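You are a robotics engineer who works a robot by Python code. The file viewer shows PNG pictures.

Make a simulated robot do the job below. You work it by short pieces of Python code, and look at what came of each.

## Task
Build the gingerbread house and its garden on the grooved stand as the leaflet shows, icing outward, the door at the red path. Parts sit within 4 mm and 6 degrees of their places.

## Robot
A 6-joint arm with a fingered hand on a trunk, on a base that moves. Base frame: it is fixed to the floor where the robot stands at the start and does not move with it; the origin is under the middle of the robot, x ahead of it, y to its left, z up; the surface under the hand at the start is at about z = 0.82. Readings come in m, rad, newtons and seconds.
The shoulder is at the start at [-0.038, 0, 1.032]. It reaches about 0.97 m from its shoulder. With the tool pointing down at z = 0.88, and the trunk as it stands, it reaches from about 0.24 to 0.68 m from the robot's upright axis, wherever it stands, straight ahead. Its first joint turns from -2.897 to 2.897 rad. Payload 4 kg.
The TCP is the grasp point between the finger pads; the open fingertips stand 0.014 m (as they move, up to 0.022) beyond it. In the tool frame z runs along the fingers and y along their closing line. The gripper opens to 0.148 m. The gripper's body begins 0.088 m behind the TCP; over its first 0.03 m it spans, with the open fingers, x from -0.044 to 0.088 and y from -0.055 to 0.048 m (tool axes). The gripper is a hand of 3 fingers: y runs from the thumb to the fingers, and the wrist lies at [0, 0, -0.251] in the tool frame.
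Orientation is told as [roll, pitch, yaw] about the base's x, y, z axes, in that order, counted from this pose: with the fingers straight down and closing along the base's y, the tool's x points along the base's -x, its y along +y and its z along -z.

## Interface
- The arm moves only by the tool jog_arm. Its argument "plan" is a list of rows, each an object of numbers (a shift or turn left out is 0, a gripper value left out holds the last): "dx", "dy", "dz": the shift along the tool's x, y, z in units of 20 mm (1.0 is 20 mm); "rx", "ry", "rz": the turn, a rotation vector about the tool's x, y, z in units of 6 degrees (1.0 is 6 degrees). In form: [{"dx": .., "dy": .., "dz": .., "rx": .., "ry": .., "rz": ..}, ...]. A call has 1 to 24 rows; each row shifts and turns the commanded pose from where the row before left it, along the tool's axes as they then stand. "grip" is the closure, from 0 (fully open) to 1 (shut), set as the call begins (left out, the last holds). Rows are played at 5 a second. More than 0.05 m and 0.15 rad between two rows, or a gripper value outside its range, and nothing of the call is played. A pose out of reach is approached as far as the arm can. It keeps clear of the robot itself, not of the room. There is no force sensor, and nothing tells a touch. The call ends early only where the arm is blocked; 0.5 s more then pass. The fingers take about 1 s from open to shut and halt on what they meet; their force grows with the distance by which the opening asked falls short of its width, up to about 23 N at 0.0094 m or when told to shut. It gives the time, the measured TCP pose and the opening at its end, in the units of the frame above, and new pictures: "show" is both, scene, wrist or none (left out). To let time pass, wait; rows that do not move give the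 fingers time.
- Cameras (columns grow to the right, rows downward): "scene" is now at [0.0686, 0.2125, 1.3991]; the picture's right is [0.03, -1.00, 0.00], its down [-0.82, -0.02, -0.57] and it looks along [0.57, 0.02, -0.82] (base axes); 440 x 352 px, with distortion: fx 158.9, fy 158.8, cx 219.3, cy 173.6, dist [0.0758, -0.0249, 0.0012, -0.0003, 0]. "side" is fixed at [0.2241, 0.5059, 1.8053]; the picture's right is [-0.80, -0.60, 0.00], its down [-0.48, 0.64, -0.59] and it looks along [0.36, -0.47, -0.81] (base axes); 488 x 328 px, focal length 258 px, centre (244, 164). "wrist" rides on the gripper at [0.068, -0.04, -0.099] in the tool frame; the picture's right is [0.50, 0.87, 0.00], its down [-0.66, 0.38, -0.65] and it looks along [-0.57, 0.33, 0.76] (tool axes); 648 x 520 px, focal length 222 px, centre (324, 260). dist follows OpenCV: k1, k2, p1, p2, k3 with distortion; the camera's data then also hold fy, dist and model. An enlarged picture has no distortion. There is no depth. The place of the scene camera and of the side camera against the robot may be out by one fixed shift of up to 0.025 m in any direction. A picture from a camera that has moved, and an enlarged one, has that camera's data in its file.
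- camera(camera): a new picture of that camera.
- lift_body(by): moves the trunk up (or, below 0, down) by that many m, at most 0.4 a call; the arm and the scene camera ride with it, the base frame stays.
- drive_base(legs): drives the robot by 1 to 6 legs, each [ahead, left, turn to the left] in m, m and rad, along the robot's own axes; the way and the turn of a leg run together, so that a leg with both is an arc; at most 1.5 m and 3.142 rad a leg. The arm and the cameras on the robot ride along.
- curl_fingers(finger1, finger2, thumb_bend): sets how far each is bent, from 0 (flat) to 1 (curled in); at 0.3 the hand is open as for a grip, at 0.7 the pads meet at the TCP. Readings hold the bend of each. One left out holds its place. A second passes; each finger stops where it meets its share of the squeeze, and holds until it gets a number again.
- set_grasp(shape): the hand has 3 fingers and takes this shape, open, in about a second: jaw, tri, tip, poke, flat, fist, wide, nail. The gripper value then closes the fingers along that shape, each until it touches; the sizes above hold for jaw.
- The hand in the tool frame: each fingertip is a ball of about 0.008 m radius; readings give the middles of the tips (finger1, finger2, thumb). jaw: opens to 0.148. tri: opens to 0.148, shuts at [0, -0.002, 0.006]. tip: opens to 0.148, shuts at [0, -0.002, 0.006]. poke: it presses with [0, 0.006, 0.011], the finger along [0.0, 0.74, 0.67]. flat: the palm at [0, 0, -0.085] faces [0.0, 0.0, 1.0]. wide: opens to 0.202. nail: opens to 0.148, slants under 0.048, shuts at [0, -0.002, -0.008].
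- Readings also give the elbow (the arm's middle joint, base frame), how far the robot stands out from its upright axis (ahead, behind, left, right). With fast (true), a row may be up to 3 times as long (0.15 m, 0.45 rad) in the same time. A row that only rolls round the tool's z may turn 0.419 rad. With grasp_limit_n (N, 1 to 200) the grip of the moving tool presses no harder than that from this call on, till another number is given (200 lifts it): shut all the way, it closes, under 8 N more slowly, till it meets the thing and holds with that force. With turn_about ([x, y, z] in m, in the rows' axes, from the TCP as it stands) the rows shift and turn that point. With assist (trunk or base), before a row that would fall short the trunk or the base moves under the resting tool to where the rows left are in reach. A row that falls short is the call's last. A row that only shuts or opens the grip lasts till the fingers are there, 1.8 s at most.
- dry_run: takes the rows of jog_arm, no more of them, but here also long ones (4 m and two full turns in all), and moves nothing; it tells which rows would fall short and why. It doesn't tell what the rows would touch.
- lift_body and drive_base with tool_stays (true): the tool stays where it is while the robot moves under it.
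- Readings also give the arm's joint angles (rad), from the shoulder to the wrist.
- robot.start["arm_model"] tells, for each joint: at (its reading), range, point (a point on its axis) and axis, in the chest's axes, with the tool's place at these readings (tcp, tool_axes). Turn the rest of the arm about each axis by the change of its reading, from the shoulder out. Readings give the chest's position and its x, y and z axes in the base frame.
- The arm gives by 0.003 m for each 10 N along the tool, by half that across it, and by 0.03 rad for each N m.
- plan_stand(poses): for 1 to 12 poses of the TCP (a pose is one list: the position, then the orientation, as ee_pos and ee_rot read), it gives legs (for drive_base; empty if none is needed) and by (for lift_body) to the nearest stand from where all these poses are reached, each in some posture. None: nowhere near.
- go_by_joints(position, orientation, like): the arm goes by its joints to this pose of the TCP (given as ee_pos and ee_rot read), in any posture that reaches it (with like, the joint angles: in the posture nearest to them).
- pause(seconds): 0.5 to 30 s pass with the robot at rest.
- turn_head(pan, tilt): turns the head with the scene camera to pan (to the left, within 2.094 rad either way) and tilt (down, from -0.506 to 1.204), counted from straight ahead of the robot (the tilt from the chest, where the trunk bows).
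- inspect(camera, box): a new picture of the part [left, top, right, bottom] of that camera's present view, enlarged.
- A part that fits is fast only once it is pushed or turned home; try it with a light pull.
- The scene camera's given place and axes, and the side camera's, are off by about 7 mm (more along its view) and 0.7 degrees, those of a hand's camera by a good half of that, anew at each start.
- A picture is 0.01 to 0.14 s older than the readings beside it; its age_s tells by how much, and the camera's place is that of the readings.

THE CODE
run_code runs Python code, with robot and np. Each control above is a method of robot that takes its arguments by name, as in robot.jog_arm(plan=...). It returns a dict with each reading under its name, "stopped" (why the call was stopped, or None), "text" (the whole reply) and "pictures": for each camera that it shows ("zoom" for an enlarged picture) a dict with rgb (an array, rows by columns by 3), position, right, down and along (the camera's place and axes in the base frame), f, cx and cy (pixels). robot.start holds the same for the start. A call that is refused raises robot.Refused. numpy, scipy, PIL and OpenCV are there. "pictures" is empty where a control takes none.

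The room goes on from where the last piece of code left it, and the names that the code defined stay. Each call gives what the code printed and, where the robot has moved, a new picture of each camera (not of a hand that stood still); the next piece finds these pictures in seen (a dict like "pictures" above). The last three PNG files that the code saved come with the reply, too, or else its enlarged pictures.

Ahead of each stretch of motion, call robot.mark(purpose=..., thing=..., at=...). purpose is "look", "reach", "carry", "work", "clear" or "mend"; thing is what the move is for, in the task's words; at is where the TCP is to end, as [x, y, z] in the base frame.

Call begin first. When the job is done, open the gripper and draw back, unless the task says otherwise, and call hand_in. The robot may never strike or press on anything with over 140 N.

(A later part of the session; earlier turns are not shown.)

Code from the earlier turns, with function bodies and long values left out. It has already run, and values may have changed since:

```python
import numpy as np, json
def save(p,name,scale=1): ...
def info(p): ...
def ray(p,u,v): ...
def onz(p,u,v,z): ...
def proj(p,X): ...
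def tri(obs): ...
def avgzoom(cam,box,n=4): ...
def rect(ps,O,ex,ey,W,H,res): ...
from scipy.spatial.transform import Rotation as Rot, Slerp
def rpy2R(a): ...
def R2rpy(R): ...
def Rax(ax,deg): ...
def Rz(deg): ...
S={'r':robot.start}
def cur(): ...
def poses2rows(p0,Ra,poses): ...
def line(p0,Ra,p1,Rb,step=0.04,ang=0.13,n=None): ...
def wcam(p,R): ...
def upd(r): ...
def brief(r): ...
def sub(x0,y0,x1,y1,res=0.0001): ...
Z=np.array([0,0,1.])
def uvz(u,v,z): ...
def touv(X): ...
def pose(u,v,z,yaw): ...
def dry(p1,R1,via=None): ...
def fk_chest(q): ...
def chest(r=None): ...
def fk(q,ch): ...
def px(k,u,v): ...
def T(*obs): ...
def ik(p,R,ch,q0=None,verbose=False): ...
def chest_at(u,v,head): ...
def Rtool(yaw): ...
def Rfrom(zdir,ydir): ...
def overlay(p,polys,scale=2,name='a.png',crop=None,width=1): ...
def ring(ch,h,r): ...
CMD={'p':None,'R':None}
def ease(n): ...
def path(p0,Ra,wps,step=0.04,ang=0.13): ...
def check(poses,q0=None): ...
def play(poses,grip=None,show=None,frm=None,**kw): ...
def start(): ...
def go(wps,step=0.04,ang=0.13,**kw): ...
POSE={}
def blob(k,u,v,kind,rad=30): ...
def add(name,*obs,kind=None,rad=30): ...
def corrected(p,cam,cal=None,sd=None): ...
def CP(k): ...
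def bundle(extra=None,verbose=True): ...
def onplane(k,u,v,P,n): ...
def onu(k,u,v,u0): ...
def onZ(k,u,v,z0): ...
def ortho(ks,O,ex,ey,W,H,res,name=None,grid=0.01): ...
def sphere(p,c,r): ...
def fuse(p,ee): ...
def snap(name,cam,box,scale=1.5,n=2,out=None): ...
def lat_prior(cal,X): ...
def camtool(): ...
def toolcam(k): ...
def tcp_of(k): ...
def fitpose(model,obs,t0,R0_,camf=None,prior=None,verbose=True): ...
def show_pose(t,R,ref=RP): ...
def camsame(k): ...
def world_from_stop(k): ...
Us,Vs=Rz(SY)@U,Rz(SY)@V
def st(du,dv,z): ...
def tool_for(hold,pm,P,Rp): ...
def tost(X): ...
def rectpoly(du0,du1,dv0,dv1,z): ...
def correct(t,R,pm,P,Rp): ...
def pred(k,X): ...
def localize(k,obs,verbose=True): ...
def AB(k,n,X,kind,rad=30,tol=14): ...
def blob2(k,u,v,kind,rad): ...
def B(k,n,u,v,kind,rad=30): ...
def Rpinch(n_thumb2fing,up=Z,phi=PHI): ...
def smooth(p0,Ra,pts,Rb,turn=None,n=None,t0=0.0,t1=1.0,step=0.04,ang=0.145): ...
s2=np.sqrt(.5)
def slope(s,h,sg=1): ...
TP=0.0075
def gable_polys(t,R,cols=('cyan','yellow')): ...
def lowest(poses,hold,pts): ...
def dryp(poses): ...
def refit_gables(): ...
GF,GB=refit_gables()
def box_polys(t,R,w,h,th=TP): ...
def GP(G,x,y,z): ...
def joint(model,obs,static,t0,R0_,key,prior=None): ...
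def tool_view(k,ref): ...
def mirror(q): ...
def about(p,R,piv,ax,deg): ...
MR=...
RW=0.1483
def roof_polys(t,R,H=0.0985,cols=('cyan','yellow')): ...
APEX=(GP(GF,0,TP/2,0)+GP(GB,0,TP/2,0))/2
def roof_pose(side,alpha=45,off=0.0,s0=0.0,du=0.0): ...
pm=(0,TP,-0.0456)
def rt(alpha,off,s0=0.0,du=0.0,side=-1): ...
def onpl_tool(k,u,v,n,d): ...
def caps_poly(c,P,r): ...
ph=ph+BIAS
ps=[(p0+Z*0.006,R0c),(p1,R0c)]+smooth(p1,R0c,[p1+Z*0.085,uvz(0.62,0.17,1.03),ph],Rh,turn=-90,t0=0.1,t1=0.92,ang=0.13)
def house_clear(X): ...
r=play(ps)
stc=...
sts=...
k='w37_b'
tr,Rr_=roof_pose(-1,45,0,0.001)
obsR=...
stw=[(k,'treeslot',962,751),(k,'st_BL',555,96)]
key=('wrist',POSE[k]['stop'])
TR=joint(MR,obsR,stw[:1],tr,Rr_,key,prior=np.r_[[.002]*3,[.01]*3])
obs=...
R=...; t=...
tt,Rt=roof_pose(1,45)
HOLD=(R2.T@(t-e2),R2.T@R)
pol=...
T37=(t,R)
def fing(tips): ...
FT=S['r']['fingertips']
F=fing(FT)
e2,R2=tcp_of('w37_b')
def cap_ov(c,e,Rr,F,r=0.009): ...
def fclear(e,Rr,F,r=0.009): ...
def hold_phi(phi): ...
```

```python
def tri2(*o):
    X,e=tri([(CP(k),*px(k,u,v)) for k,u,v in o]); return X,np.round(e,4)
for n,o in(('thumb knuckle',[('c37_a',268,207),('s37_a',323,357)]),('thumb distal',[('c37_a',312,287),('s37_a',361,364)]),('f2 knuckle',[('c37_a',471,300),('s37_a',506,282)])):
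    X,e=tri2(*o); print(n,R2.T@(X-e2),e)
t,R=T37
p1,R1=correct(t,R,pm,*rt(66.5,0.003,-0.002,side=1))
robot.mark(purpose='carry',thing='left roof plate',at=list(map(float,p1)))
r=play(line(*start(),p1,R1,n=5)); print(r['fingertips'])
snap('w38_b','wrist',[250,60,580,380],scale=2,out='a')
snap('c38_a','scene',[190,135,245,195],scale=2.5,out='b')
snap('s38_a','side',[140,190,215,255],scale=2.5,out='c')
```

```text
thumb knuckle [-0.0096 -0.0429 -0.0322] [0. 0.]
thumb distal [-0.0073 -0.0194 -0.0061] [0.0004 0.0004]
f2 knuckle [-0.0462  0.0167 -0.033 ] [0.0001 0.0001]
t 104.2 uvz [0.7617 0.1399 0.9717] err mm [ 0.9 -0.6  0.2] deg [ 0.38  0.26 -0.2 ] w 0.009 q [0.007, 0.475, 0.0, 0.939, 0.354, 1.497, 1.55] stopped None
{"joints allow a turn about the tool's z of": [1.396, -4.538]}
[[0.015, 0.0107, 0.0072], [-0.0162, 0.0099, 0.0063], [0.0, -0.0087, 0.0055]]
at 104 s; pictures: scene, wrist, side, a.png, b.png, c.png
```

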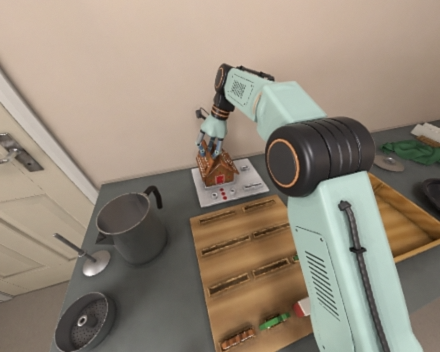

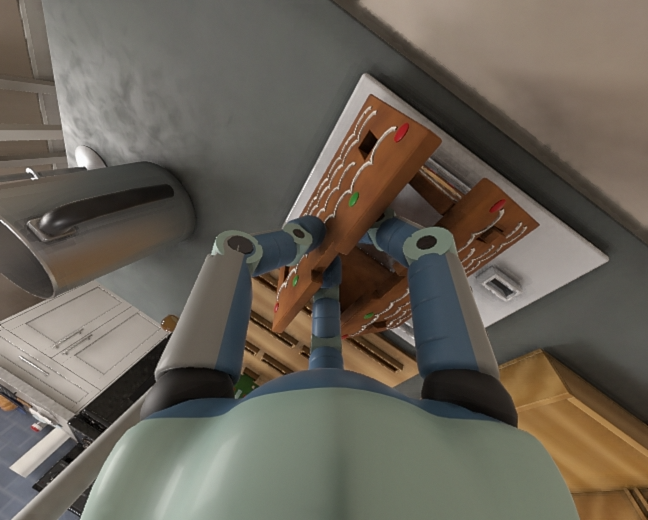

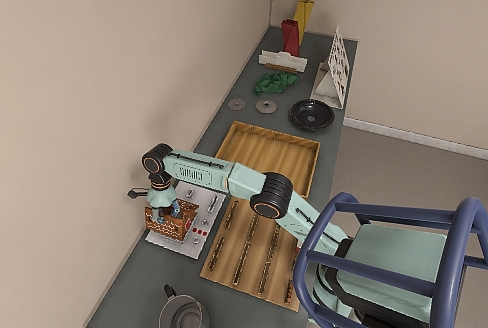

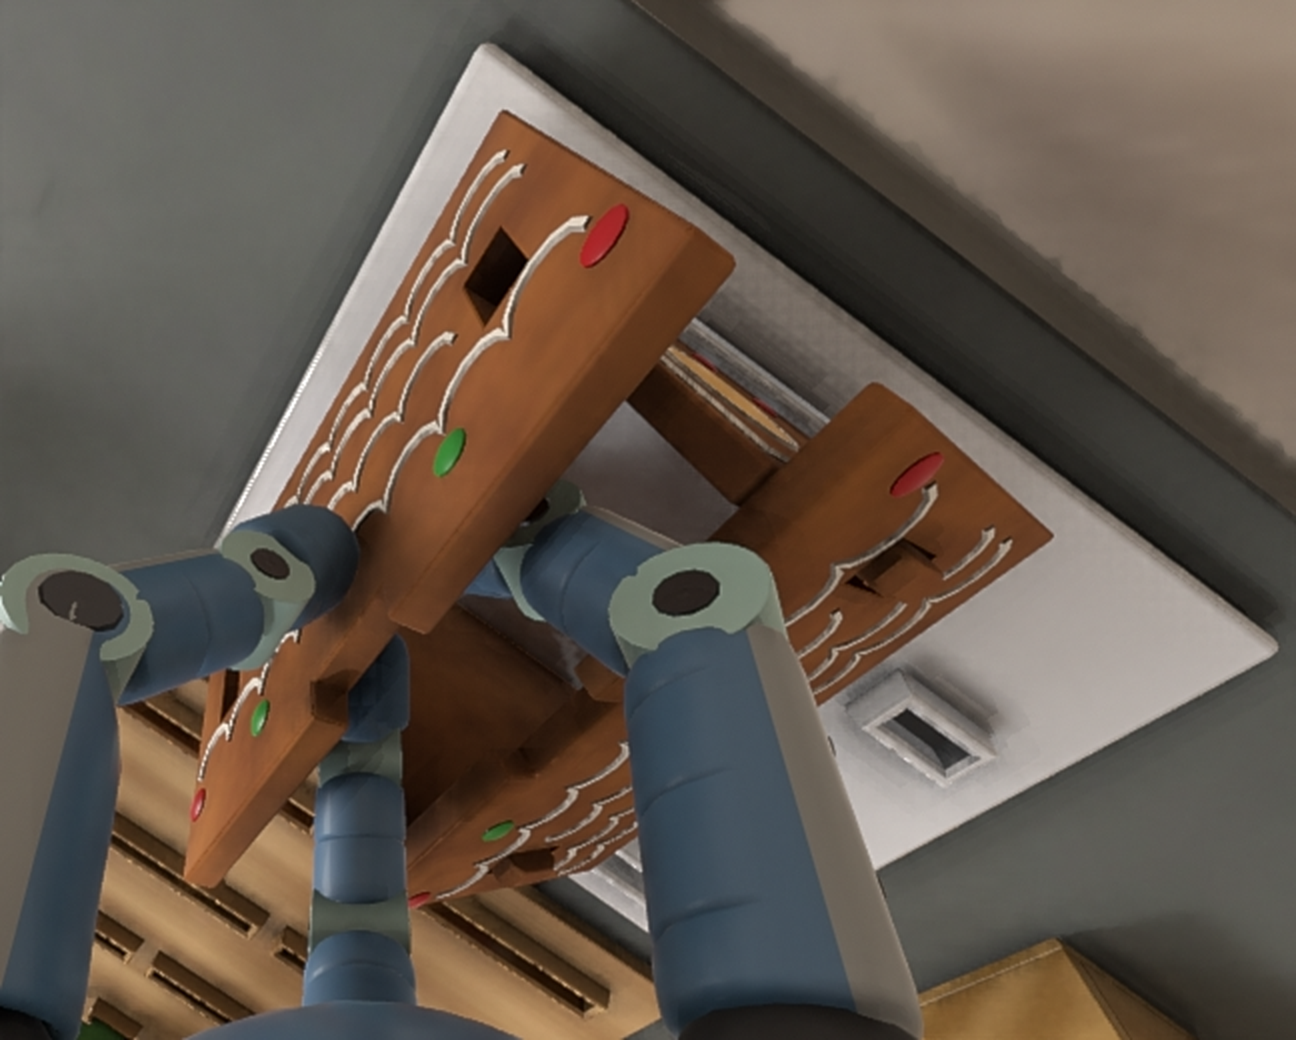

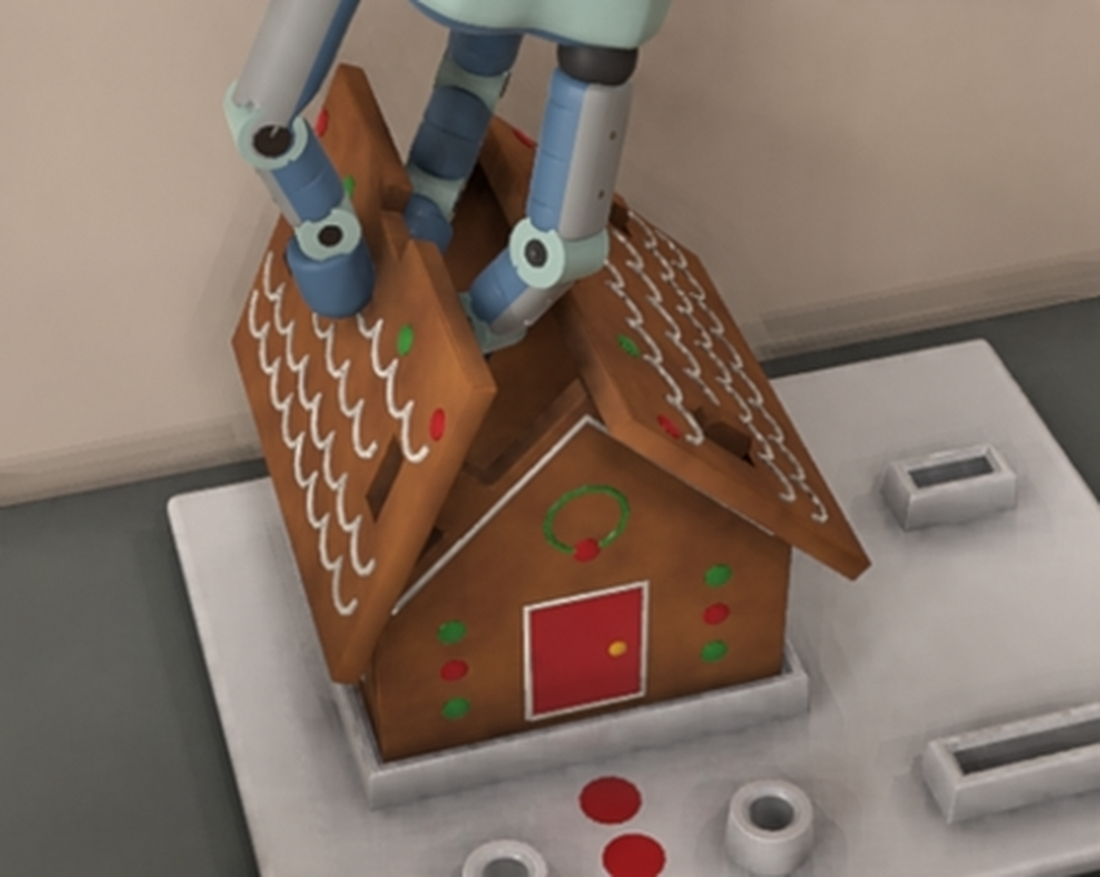

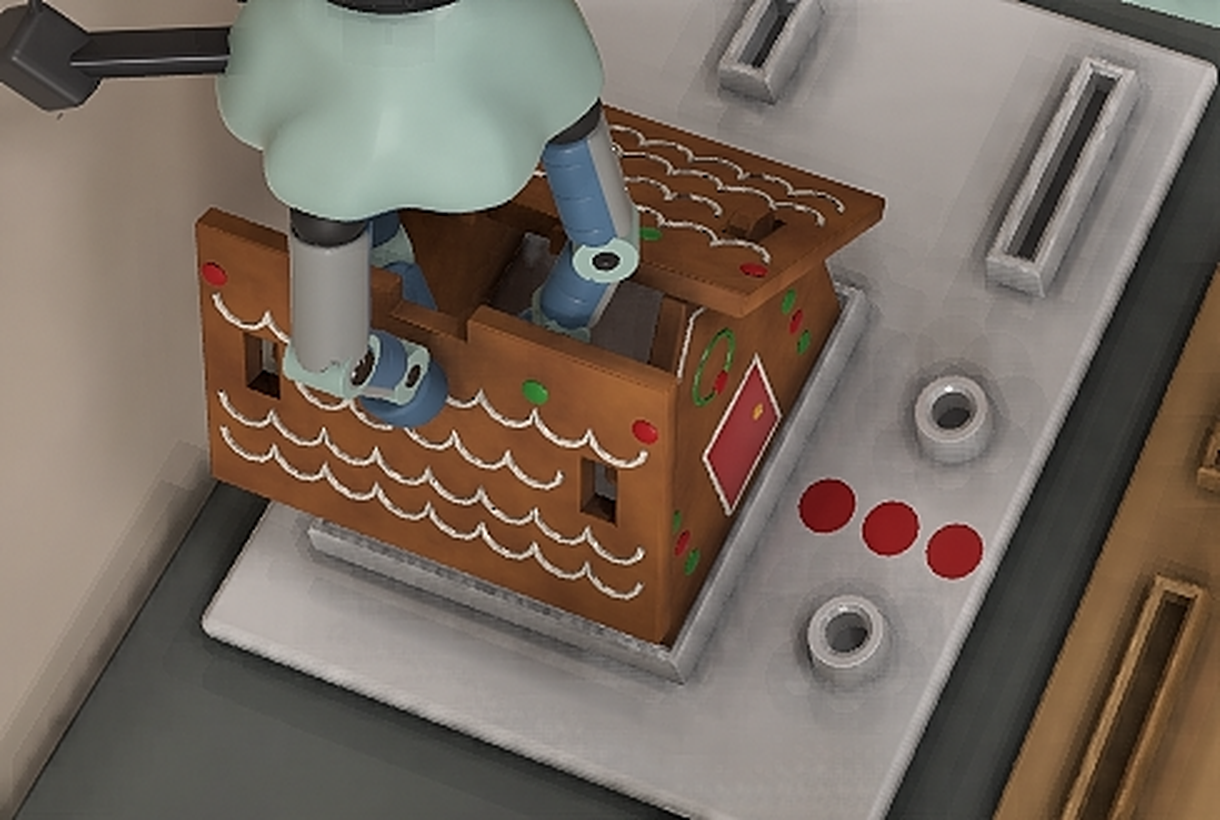

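```python
def TRp(n): return TR[0]+TR[1]@np.array(MR[n] if isinstance(n,str) else n)
def locs(kc,ks):
    localize(kc,[B(kc,'red1',610,800,'red',45),(kc,'sockR',770,808),(kc,'treeslot',950,468),B(kc,'d_knob',617,648,'yellow',12) if False else (kc,'d_knob',617,648),B(kc,'d_redL',454,670,'red',20),B(kc,'d_redR',716,613,'red',20)][:3])
    localize(ks,[B(ks,'red1',827,505,'red',45),B(ks,'red2',890,527,'red',45),B(ks,'red3',954,550,'red',45),(ks,'sockR',952,410),(ks,'sockL',847,631),(ks,'fslot',1063,165)])
locs('c38_a','s38_a')
k='w38_b'; ks='s38_a'; kc='c38_a'
ow=[(k,)+o[1:] for o in obs if o[0]=='w37_b']
ob=ow+[B(ks,'redL',214,273,'red',20),B(ks,'redR',645,432,'red',20),B(ks,'gR',536,391,'green',20),(ks,(RW/2,0,-0.0985),660,647),(ks,(-RW/2,0,-0.0985),212,476),
 B(kc,'redR',437,424,'red',25),B(kc,'gR',405,339,'green',25),(kc,(RW/2,0,-0.0985),333,679),(kc,(RW/2,TP,-0.0985),356,684),(kc,(-RW/2,0,-0.0985),232,343),(kc,(RW/2,TP,0),497,387)]
def Bs(k,X,u,v,kind,rad): o=B(k,'x',u,v,kind,rad); return (k,X)+o[2:]
stw=[(k,'treeslot',922,735),Bs(k,TRp('redR'),917,474,'red',40),Bs(k,TRp('gL'),498,830,'green',22),(k,TRp((RW/2,0,-0.0985)),1054,536),(k,TRp((RW/2,TP,0)),873,380)]
e2,R2=tcp_of(k)
t,R=joint(MR,ob,stw,e2+R2@HOLD[0],R2@HOLD[1],('wrist',POSE[k]['stop']))
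def rep_left(t,R):
    sh=APEX+(Vs-Z)*s2*0.0843; L=R.T@(sh-t); al=np.degrees(np.arctan2(R[2,2],-R[:,2]@Vs))
    print('alpha %.1f  gap to shoulder %.1f mm  s0 %.1f  du %.1f'%(al,(L[1]-TP)*1000,(0.0843+L[2])*1000,(t+R@np.array(pm)-APEX)@Us*1000),'yaw/roll',np.degrees(R[:,0]@np.c_[(Vs+Z)*s2,(Vs-Z)*s2]).round(2))
    for sx in(-1,1):
        o=APEX+Us*sx*0.0546; print('  lug corners in plate (x,depth from underside,s):',[ (lambda L:(round(L[0]*1000,1),round((TP-L[1])*1000,1),round(-L[2]*1000,1)))(R.T@(o+Vs*a+Z*b-t)) for a,b in((0.0338,-0.0175),(0.0373,-0.0175),(0.0458,-0.026),(0.0458,-0.0296))])
np.set_printoptions(legacy='1.25')
rep_left(t,R); T38=(t,R)
pol=roof_polys(t,R)+gable_polys(*GF,cols=('red','magenta'))+gable_polys(*GB,cols=('red','magenta'))
overlay(CP(kc),pol,scale=2.5,name='b.png'); overlay(CP(ks),pol,scale=2.5,name='c.png')
```

```text
c38_a shift [-0.2 -0.1 -0.3  0.2  0.3 -0.4] res [0.8  0.4  0.48]
s38_a shift [ 0.1 -0.1 -0.2  0.1  0.1 -0.1] res [0.16 0.24 0.16 0.4  0.32 0.64]
res [2.5 0.7 0.4 0.1 0.8 1.7 1.3 0.2 0.3 0.5 1.3 1.2 1.5 1.2 2.5 1.  1.3 0.6 1.  1.1 1.2 1.2 1.  2.  1.1 3.7 2.9 1.5 0.3 5.1] stop [ 0.7 -1.2 -0.5 -2.6 -0.2  4.1]
alpha 66.2  gap to shoulder 4.0 mm  s0 -2.9  du -0.7 yaw/roll [-0.16  0.16]
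  lug corners in plate (x,depth from underside,s): [(53.9, -10.5, 38.0), (53.9, -7.3, 39.4), (53.9, -3.0, 50.6), (53.9, -4.4, 53.9)]
  lug corners in plate (x,depth from underside,s): [(-55.3, -10.7, 38.4), (-55.3, -7.5, 39.8), (-55.3, -3.1, 51.0), (-55.3, -4.6, 54.3)]
at 104 s; pictures: b.png, c.png
```

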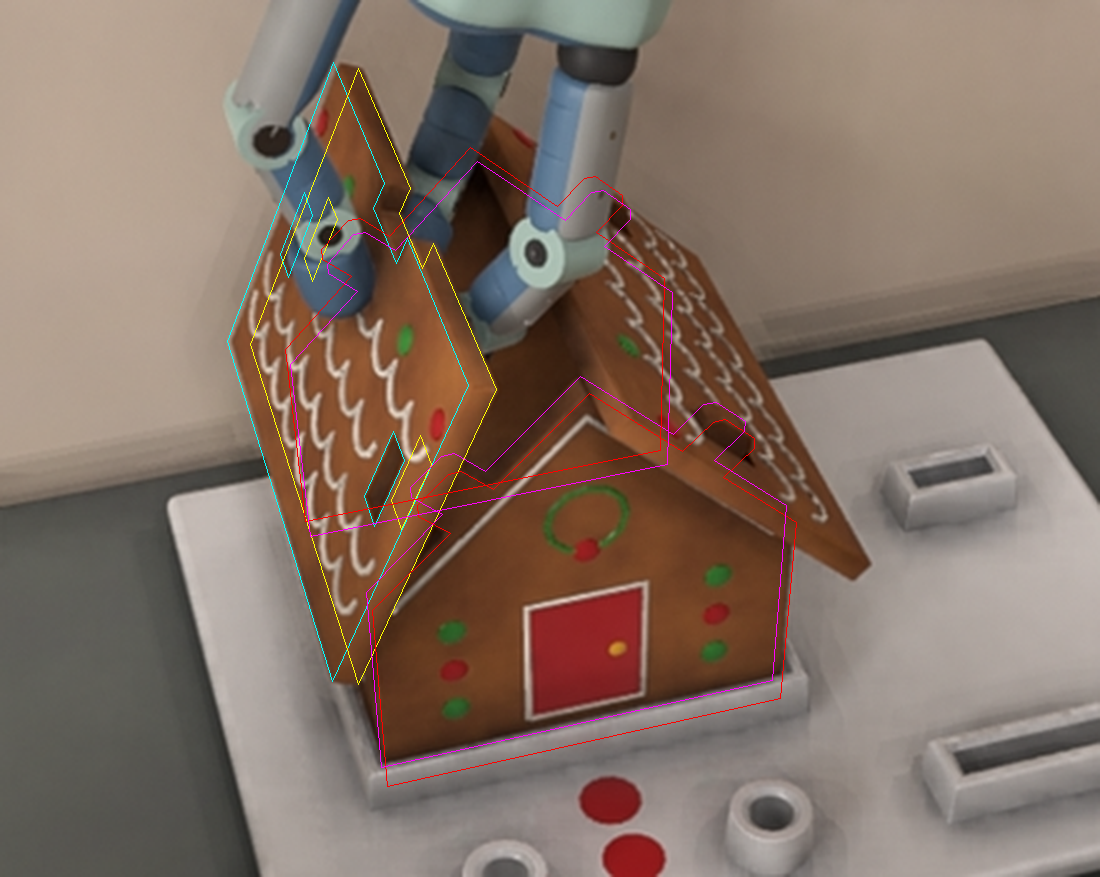

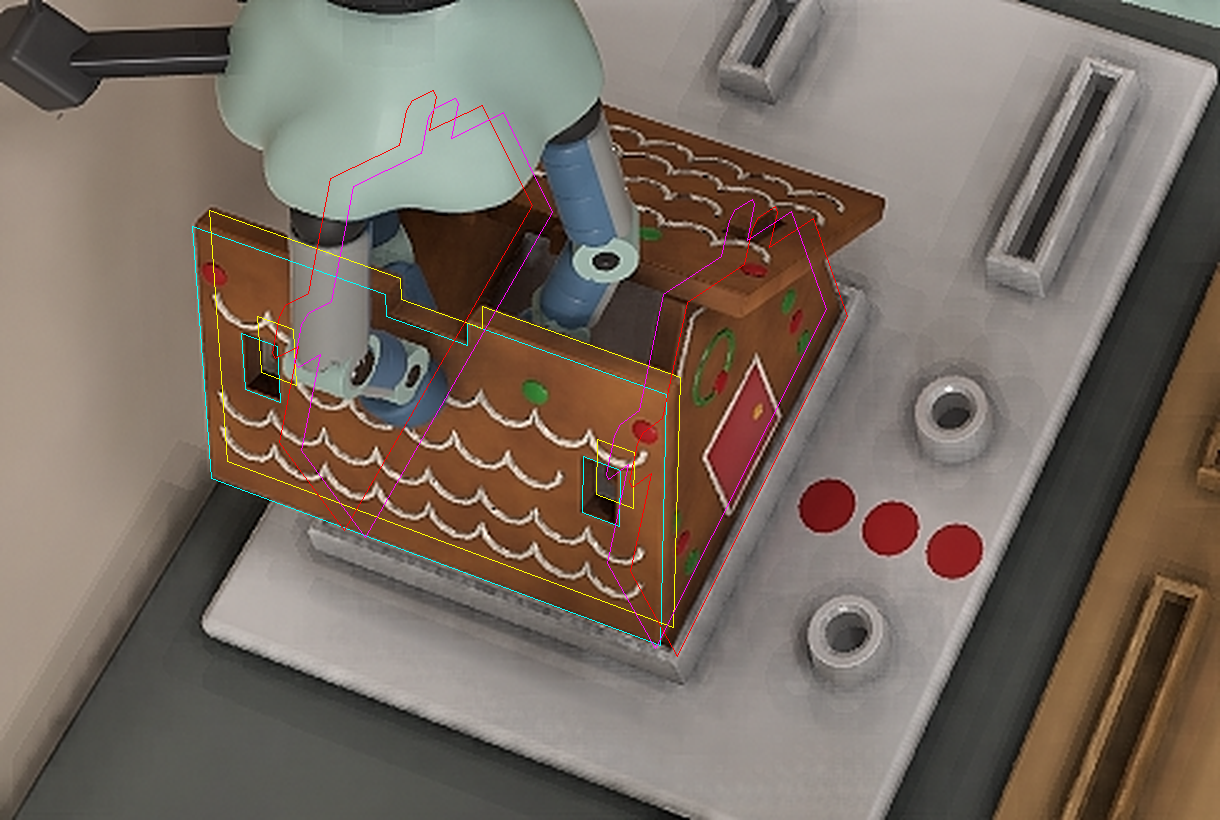

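```python
e2,R2=tcp_of('w38_b'); HOLD=(R2.T@(t-e2),R2.T@R); print(np.degrees(np.arcsin(HOLD[1][2,1])))
dRc=CMD['R']@R2.T; dpc=CMD['p']-e2
def cmd_for(al,phi,off=0.0,s0=-0.002):
    p,Rr=tool_for(hold_phi(phi),pm,*rt(al,off,s0,side=1)); return p+dpc,dRc@Rr
ph0=np.degrees(np.arcsin(HOLD[1][2,1]))
ps=[cmd_for(66,ph0,0.001),cmd_for(64.5,ph0+1.5),cmd_for(62.5,ph0+4),cmd_for(60.5,ph0+6.5)]
print([touv(p) for p,_ in ps], [round(1000*fclear(p-dpc,dRc.T@Rr,F),1) for p,Rr in ps])
robot.mark(purpose='carry',thing='left roof plate',at=list(map(float,ps[-1][0])))
r=play(ps); print(r['fingertips'])
snap('w39_b','wrist',[250,60,580,380],scale=2,out='a')
snap('c39_a','scene',[190,135,245,195],scale=2.5,out='b')
snap('s39_a','side',[140,190,215,255],scale=2.5,out='c')
```

```text
3.7239330368284382
[array([0.7616, 0.1376, 0.9697]), array([0.7616, 0.1352, 0.9683]), array([0.7615, 0.1331, 0.9674]), array([0.7615, 0.131 , 0.9664])] [10.4, 7.7, 5.5, 3.3]
t 105.5 uvz [0.763  0.1297 0.9666] err mm [ 1.5 -1.3  0.2] deg [ 0.36  0.22 -0.07] w 0.009 q [0.019, 0.483, 0.0, 0.934, 0.344, 1.503, 1.541] stopped None
{"joints allow a turn about the tool's z of": [1.396, -4.538]}
[[0.0158, 0.0099, 0.0073], [-0.0162, 0.0099, 0.0063], [0.0001, -0.0072, 0.0042]]
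at 105 s; pictures: scene, wrist, side, a.png, b.png, c.png
```

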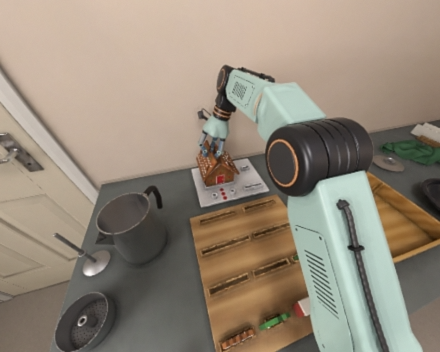

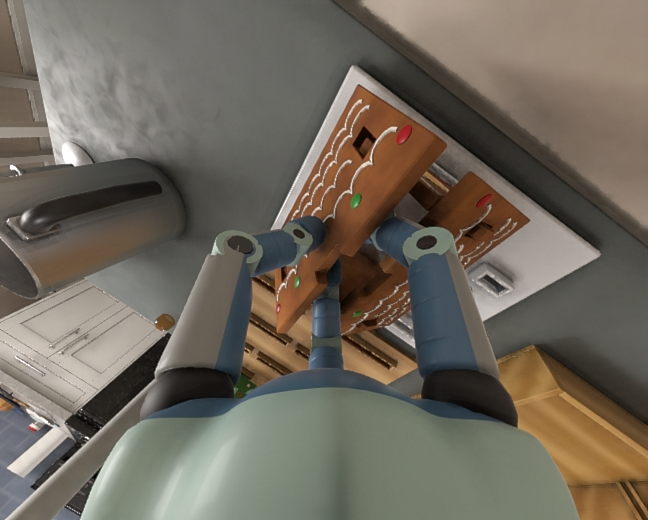

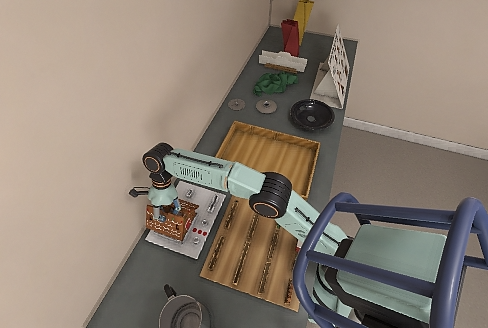

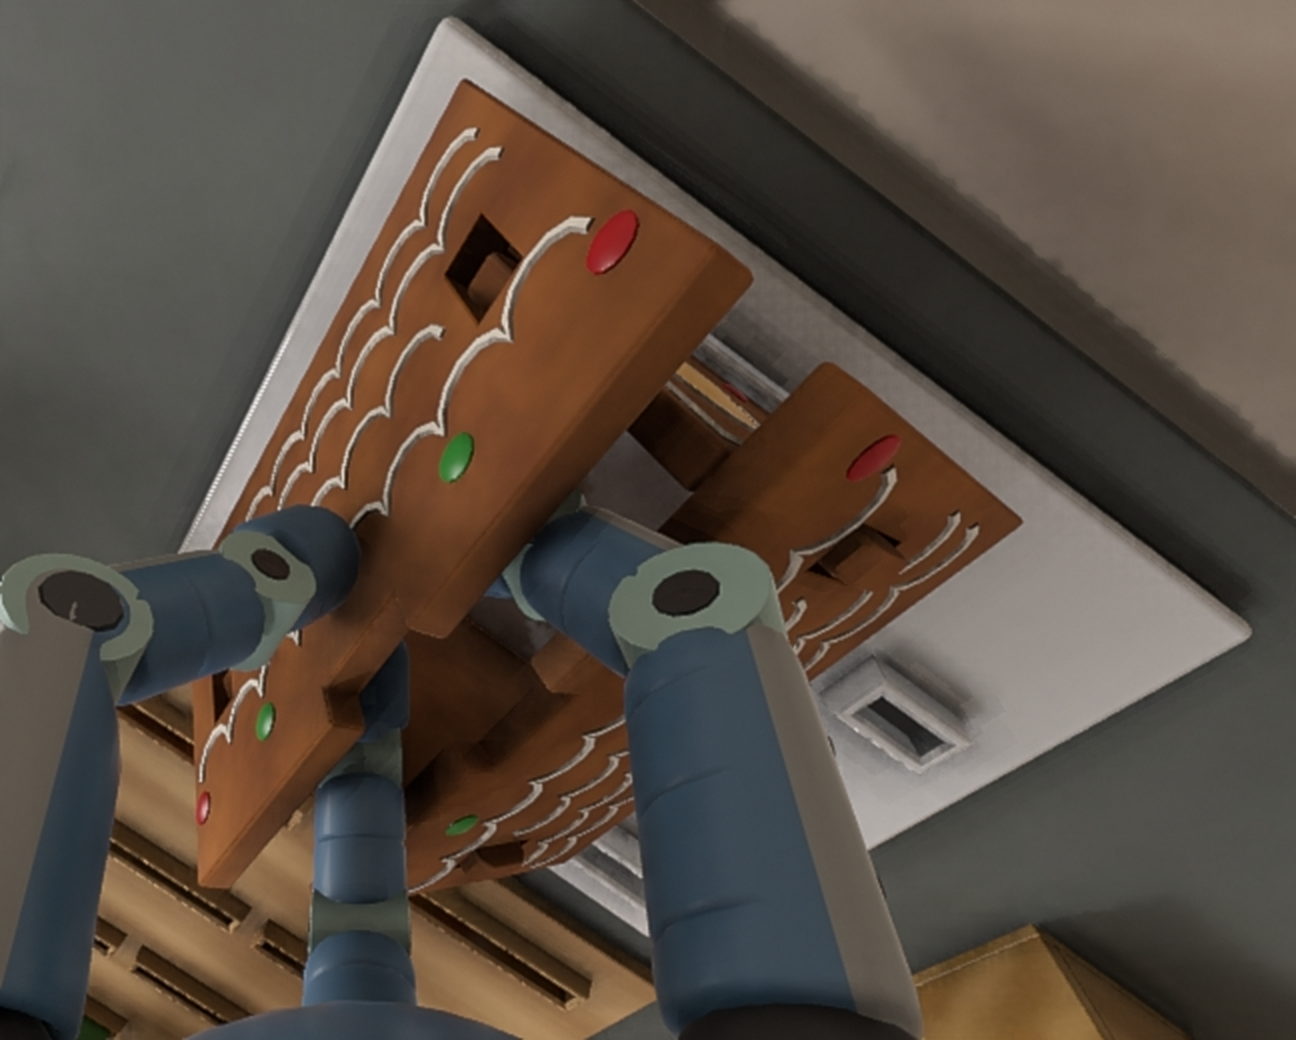

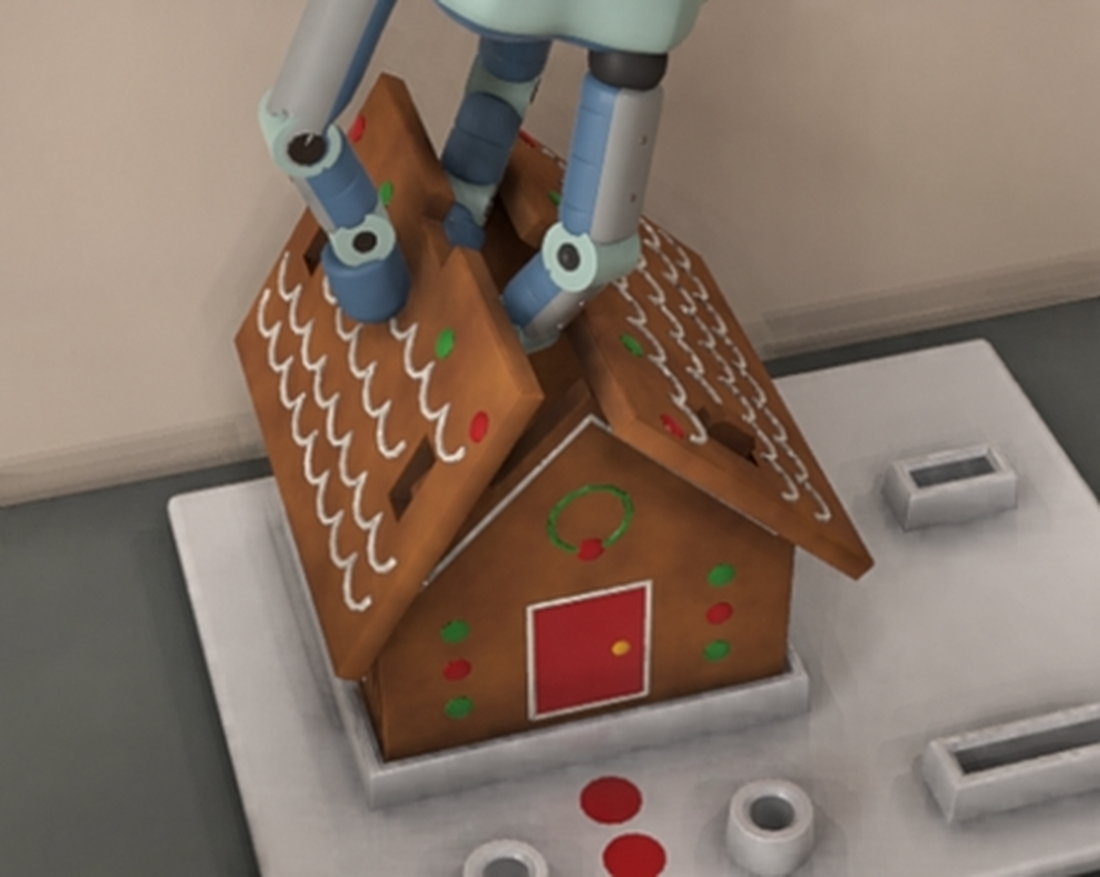

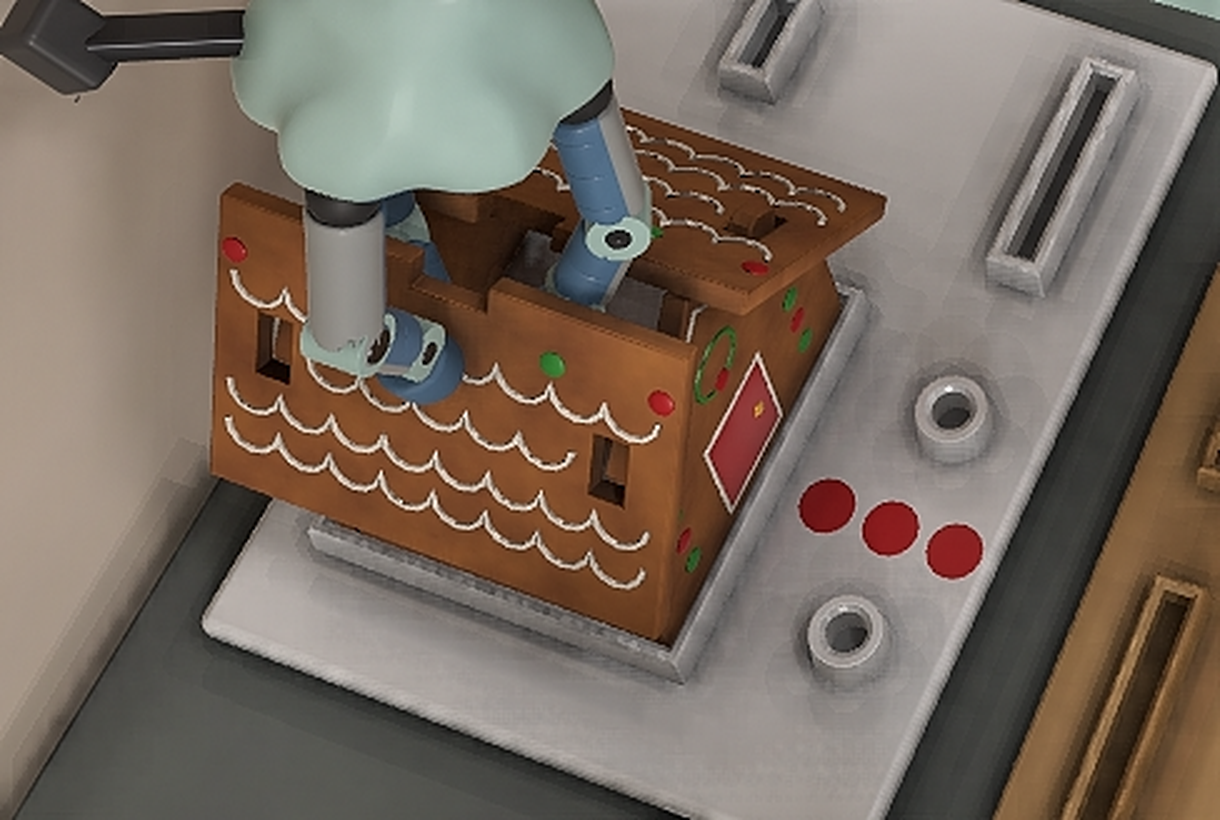

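```python
k='w39_b'; ks='s39_a'; kc='c39_a'; locs(kc,ks)
sh_=-Vs*0.0008
TR=(TR[0]+sh_,TR[1]); APEX0=APEX.copy(); APEX=APEX+sh_
ob=[B(k,'redL',612,241,'red',45),B(k,'gL',456,457,'green'),B(k,'gR',265,721,'green',22),(k,'redR',203,807),(k,'hLob',482,213),(k,'hLot',522,259),(k,'hLit',478,321),(k,'hLib',444,274),(k,(-RW/2,TP,0),754,277),(k,(-RW/2,0,-0.0985),462,79),(k,(RW/2,0,0),200,885),(k,(RW/2,TP,0),228,889),(k,(-0.0128,TP,0),443,639),(k,(0.0128,TP,0),363,731),
 B(ks,'redL',234,249,'red',20),B(ks,'redR',661,403,'red',20),B(ks,'gR',553,364,'green',20),(ks,(RW/2,0,-0.0985),660,644),(ks,(-RW/2,0,-0.0985),211,472),
 B(kc,'redR',479,427,'red',25),B(kc,'gR',445,344,'green',25),(kc,(RW/2,0,-0.0985),336,676),(kc,(RW/2,TP,-0.0985),357,682),(kc,(-RW/2,0,-0.0985),235,341),(kc,(RW/2,TP,0),543,397)]
stw=[(k,'treeslot',897,717),Bs(k,TRp('redR'),873,457,'red',40),Bs(k,TRp('gL'),461,825,'green',22),(k,TRp((RW/2,0,-0.0985)),1023,520),(k,TRp((RW/2,TP,0)),825,360)]
e2,R2=tcp_of(k); h=hold_phi(10)
t,R=joint(MR,ob,stw,e2+R2@h[0],R2@h[1],('wrist',POSE[k]['stop']))
rep_left(t,R); T39=(t,R)
e2,R2=tcp_of(k); HOLD=(R2.T@(t-e2),R2.T@R); print('phi',np.degrees(np.arcsin(HOLD[1][2,1])),HOLD[0]); F=fing(S['r']['fingertips']); print('finger clearance',fclear(e2,R2,F))
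snap('c39_b','scene',[200,140,228,170],scale=2.5,out='b')
```

```text
c39_a shift [-0.3 -0.1 -0.2  0.1  0.4 -0.5] res [0.8  0.32 0.56]
s39_a shift [ 0.1 -0.1 -0.2  0.1  0.1 -0.1] res [0.16 0.24 0.16 0.4  0.32 0.64]
res [3.5 1.1 0.3 0.4 1.  2.7 2.2 0.6 0.6 0.3 1.6 0.5 1.5 0.9 2.5 1.3 1.3 1.5 1.1 1.3 1.6 0.6 1.6 2.1 0.3 5.6 2.4 1.3 0.6 4.9] stop [ 0.8 -0.4 -0.6 -3.7 -0.6  3.6]
alpha 59.0  gap to shoulder 2.2 mm  s0 -1.5  du 0.6 yaw/roll [-0.1  -0.02]
  lug corners in plate (x,depth from underside,s): [(55.2, -2.5, 36.4), (55.2, 0.5, 38.3), (55.2, 3.4, 49.9), (55.2, 1.5, 53.0)]
  lug corners in plate (x,depth from underside,s): [(-54.0, -2.7, 36.5), (-54.0, 0.3, 38.3), (-54.0, 3.2, 49.9), (-54.0, 1.3, 53.0)]
phi 11.775502955513543 [-0.0011  0.0016 -0.0126]
finger clearance 0.005313057296787273
at 105 s; pictures: b.png
```

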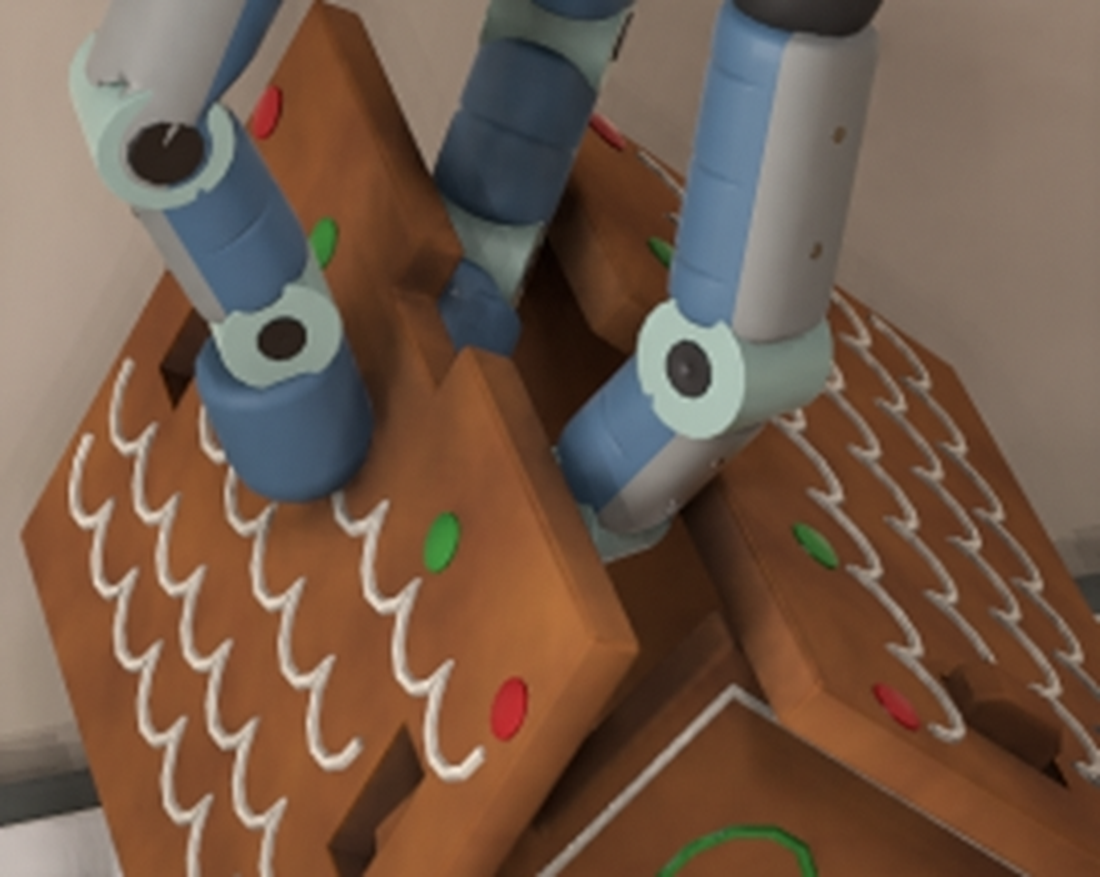

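```python
dRc=CMD['R']@R2.T; dpc=CMD['p']-e2; ph0=np.degrees(np.arcsin(HOLD[1][2,1]))
ps=[cmd_for(57.6,ph0+0.6,0.002,-0.0019),cmd_for(56.3,ph0+1.2,0.002,-0.0022)]
print([touv(p-CMD['p']) for p,_ in ps], [round(1000*fclear(p-dpc,dRc.T@Rr,F),1) for p,Rr in ps])
robot.mark(purpose='carry',thing='left roof plate',at=list(map(float,ps[-1][0])))
r=play(ps); print(r['fingertips'])
snap('w40_b','wrist',[250,60,580,380],scale=2,out='a')
snap('c40_a','scene',[190,135,245,195],scale=2.5,out='b')
snap('s40_a','side',[140,190,215,255],scale=2.5,out='c')
```

```text
[array([-0.0006, -0.0022, -0.0002]), array([-0.0006, -0.0038, -0.0007])] [3.2, 1.6]
t 106.4 uvz [0.7617 0.127  0.9673] err mm [ 0.9 -0.2  1.7] deg [-0.15  0.28  0.02] w 0.0091 q [0.033, 0.482, 0.0, 0.944, 0.367, 1.501, 1.524] stopped None
{"joints allow a turn about the tool's z of": [1.396, -4.538]}
[[0.0158, 0.0099, 0.0073], [-0.0162, 0.0099, 0.0063], [0.0007, -0.0085, 0.0042]]
at 106 s; pictures: scene, wrist, side, a.png, b.png, c.png
```

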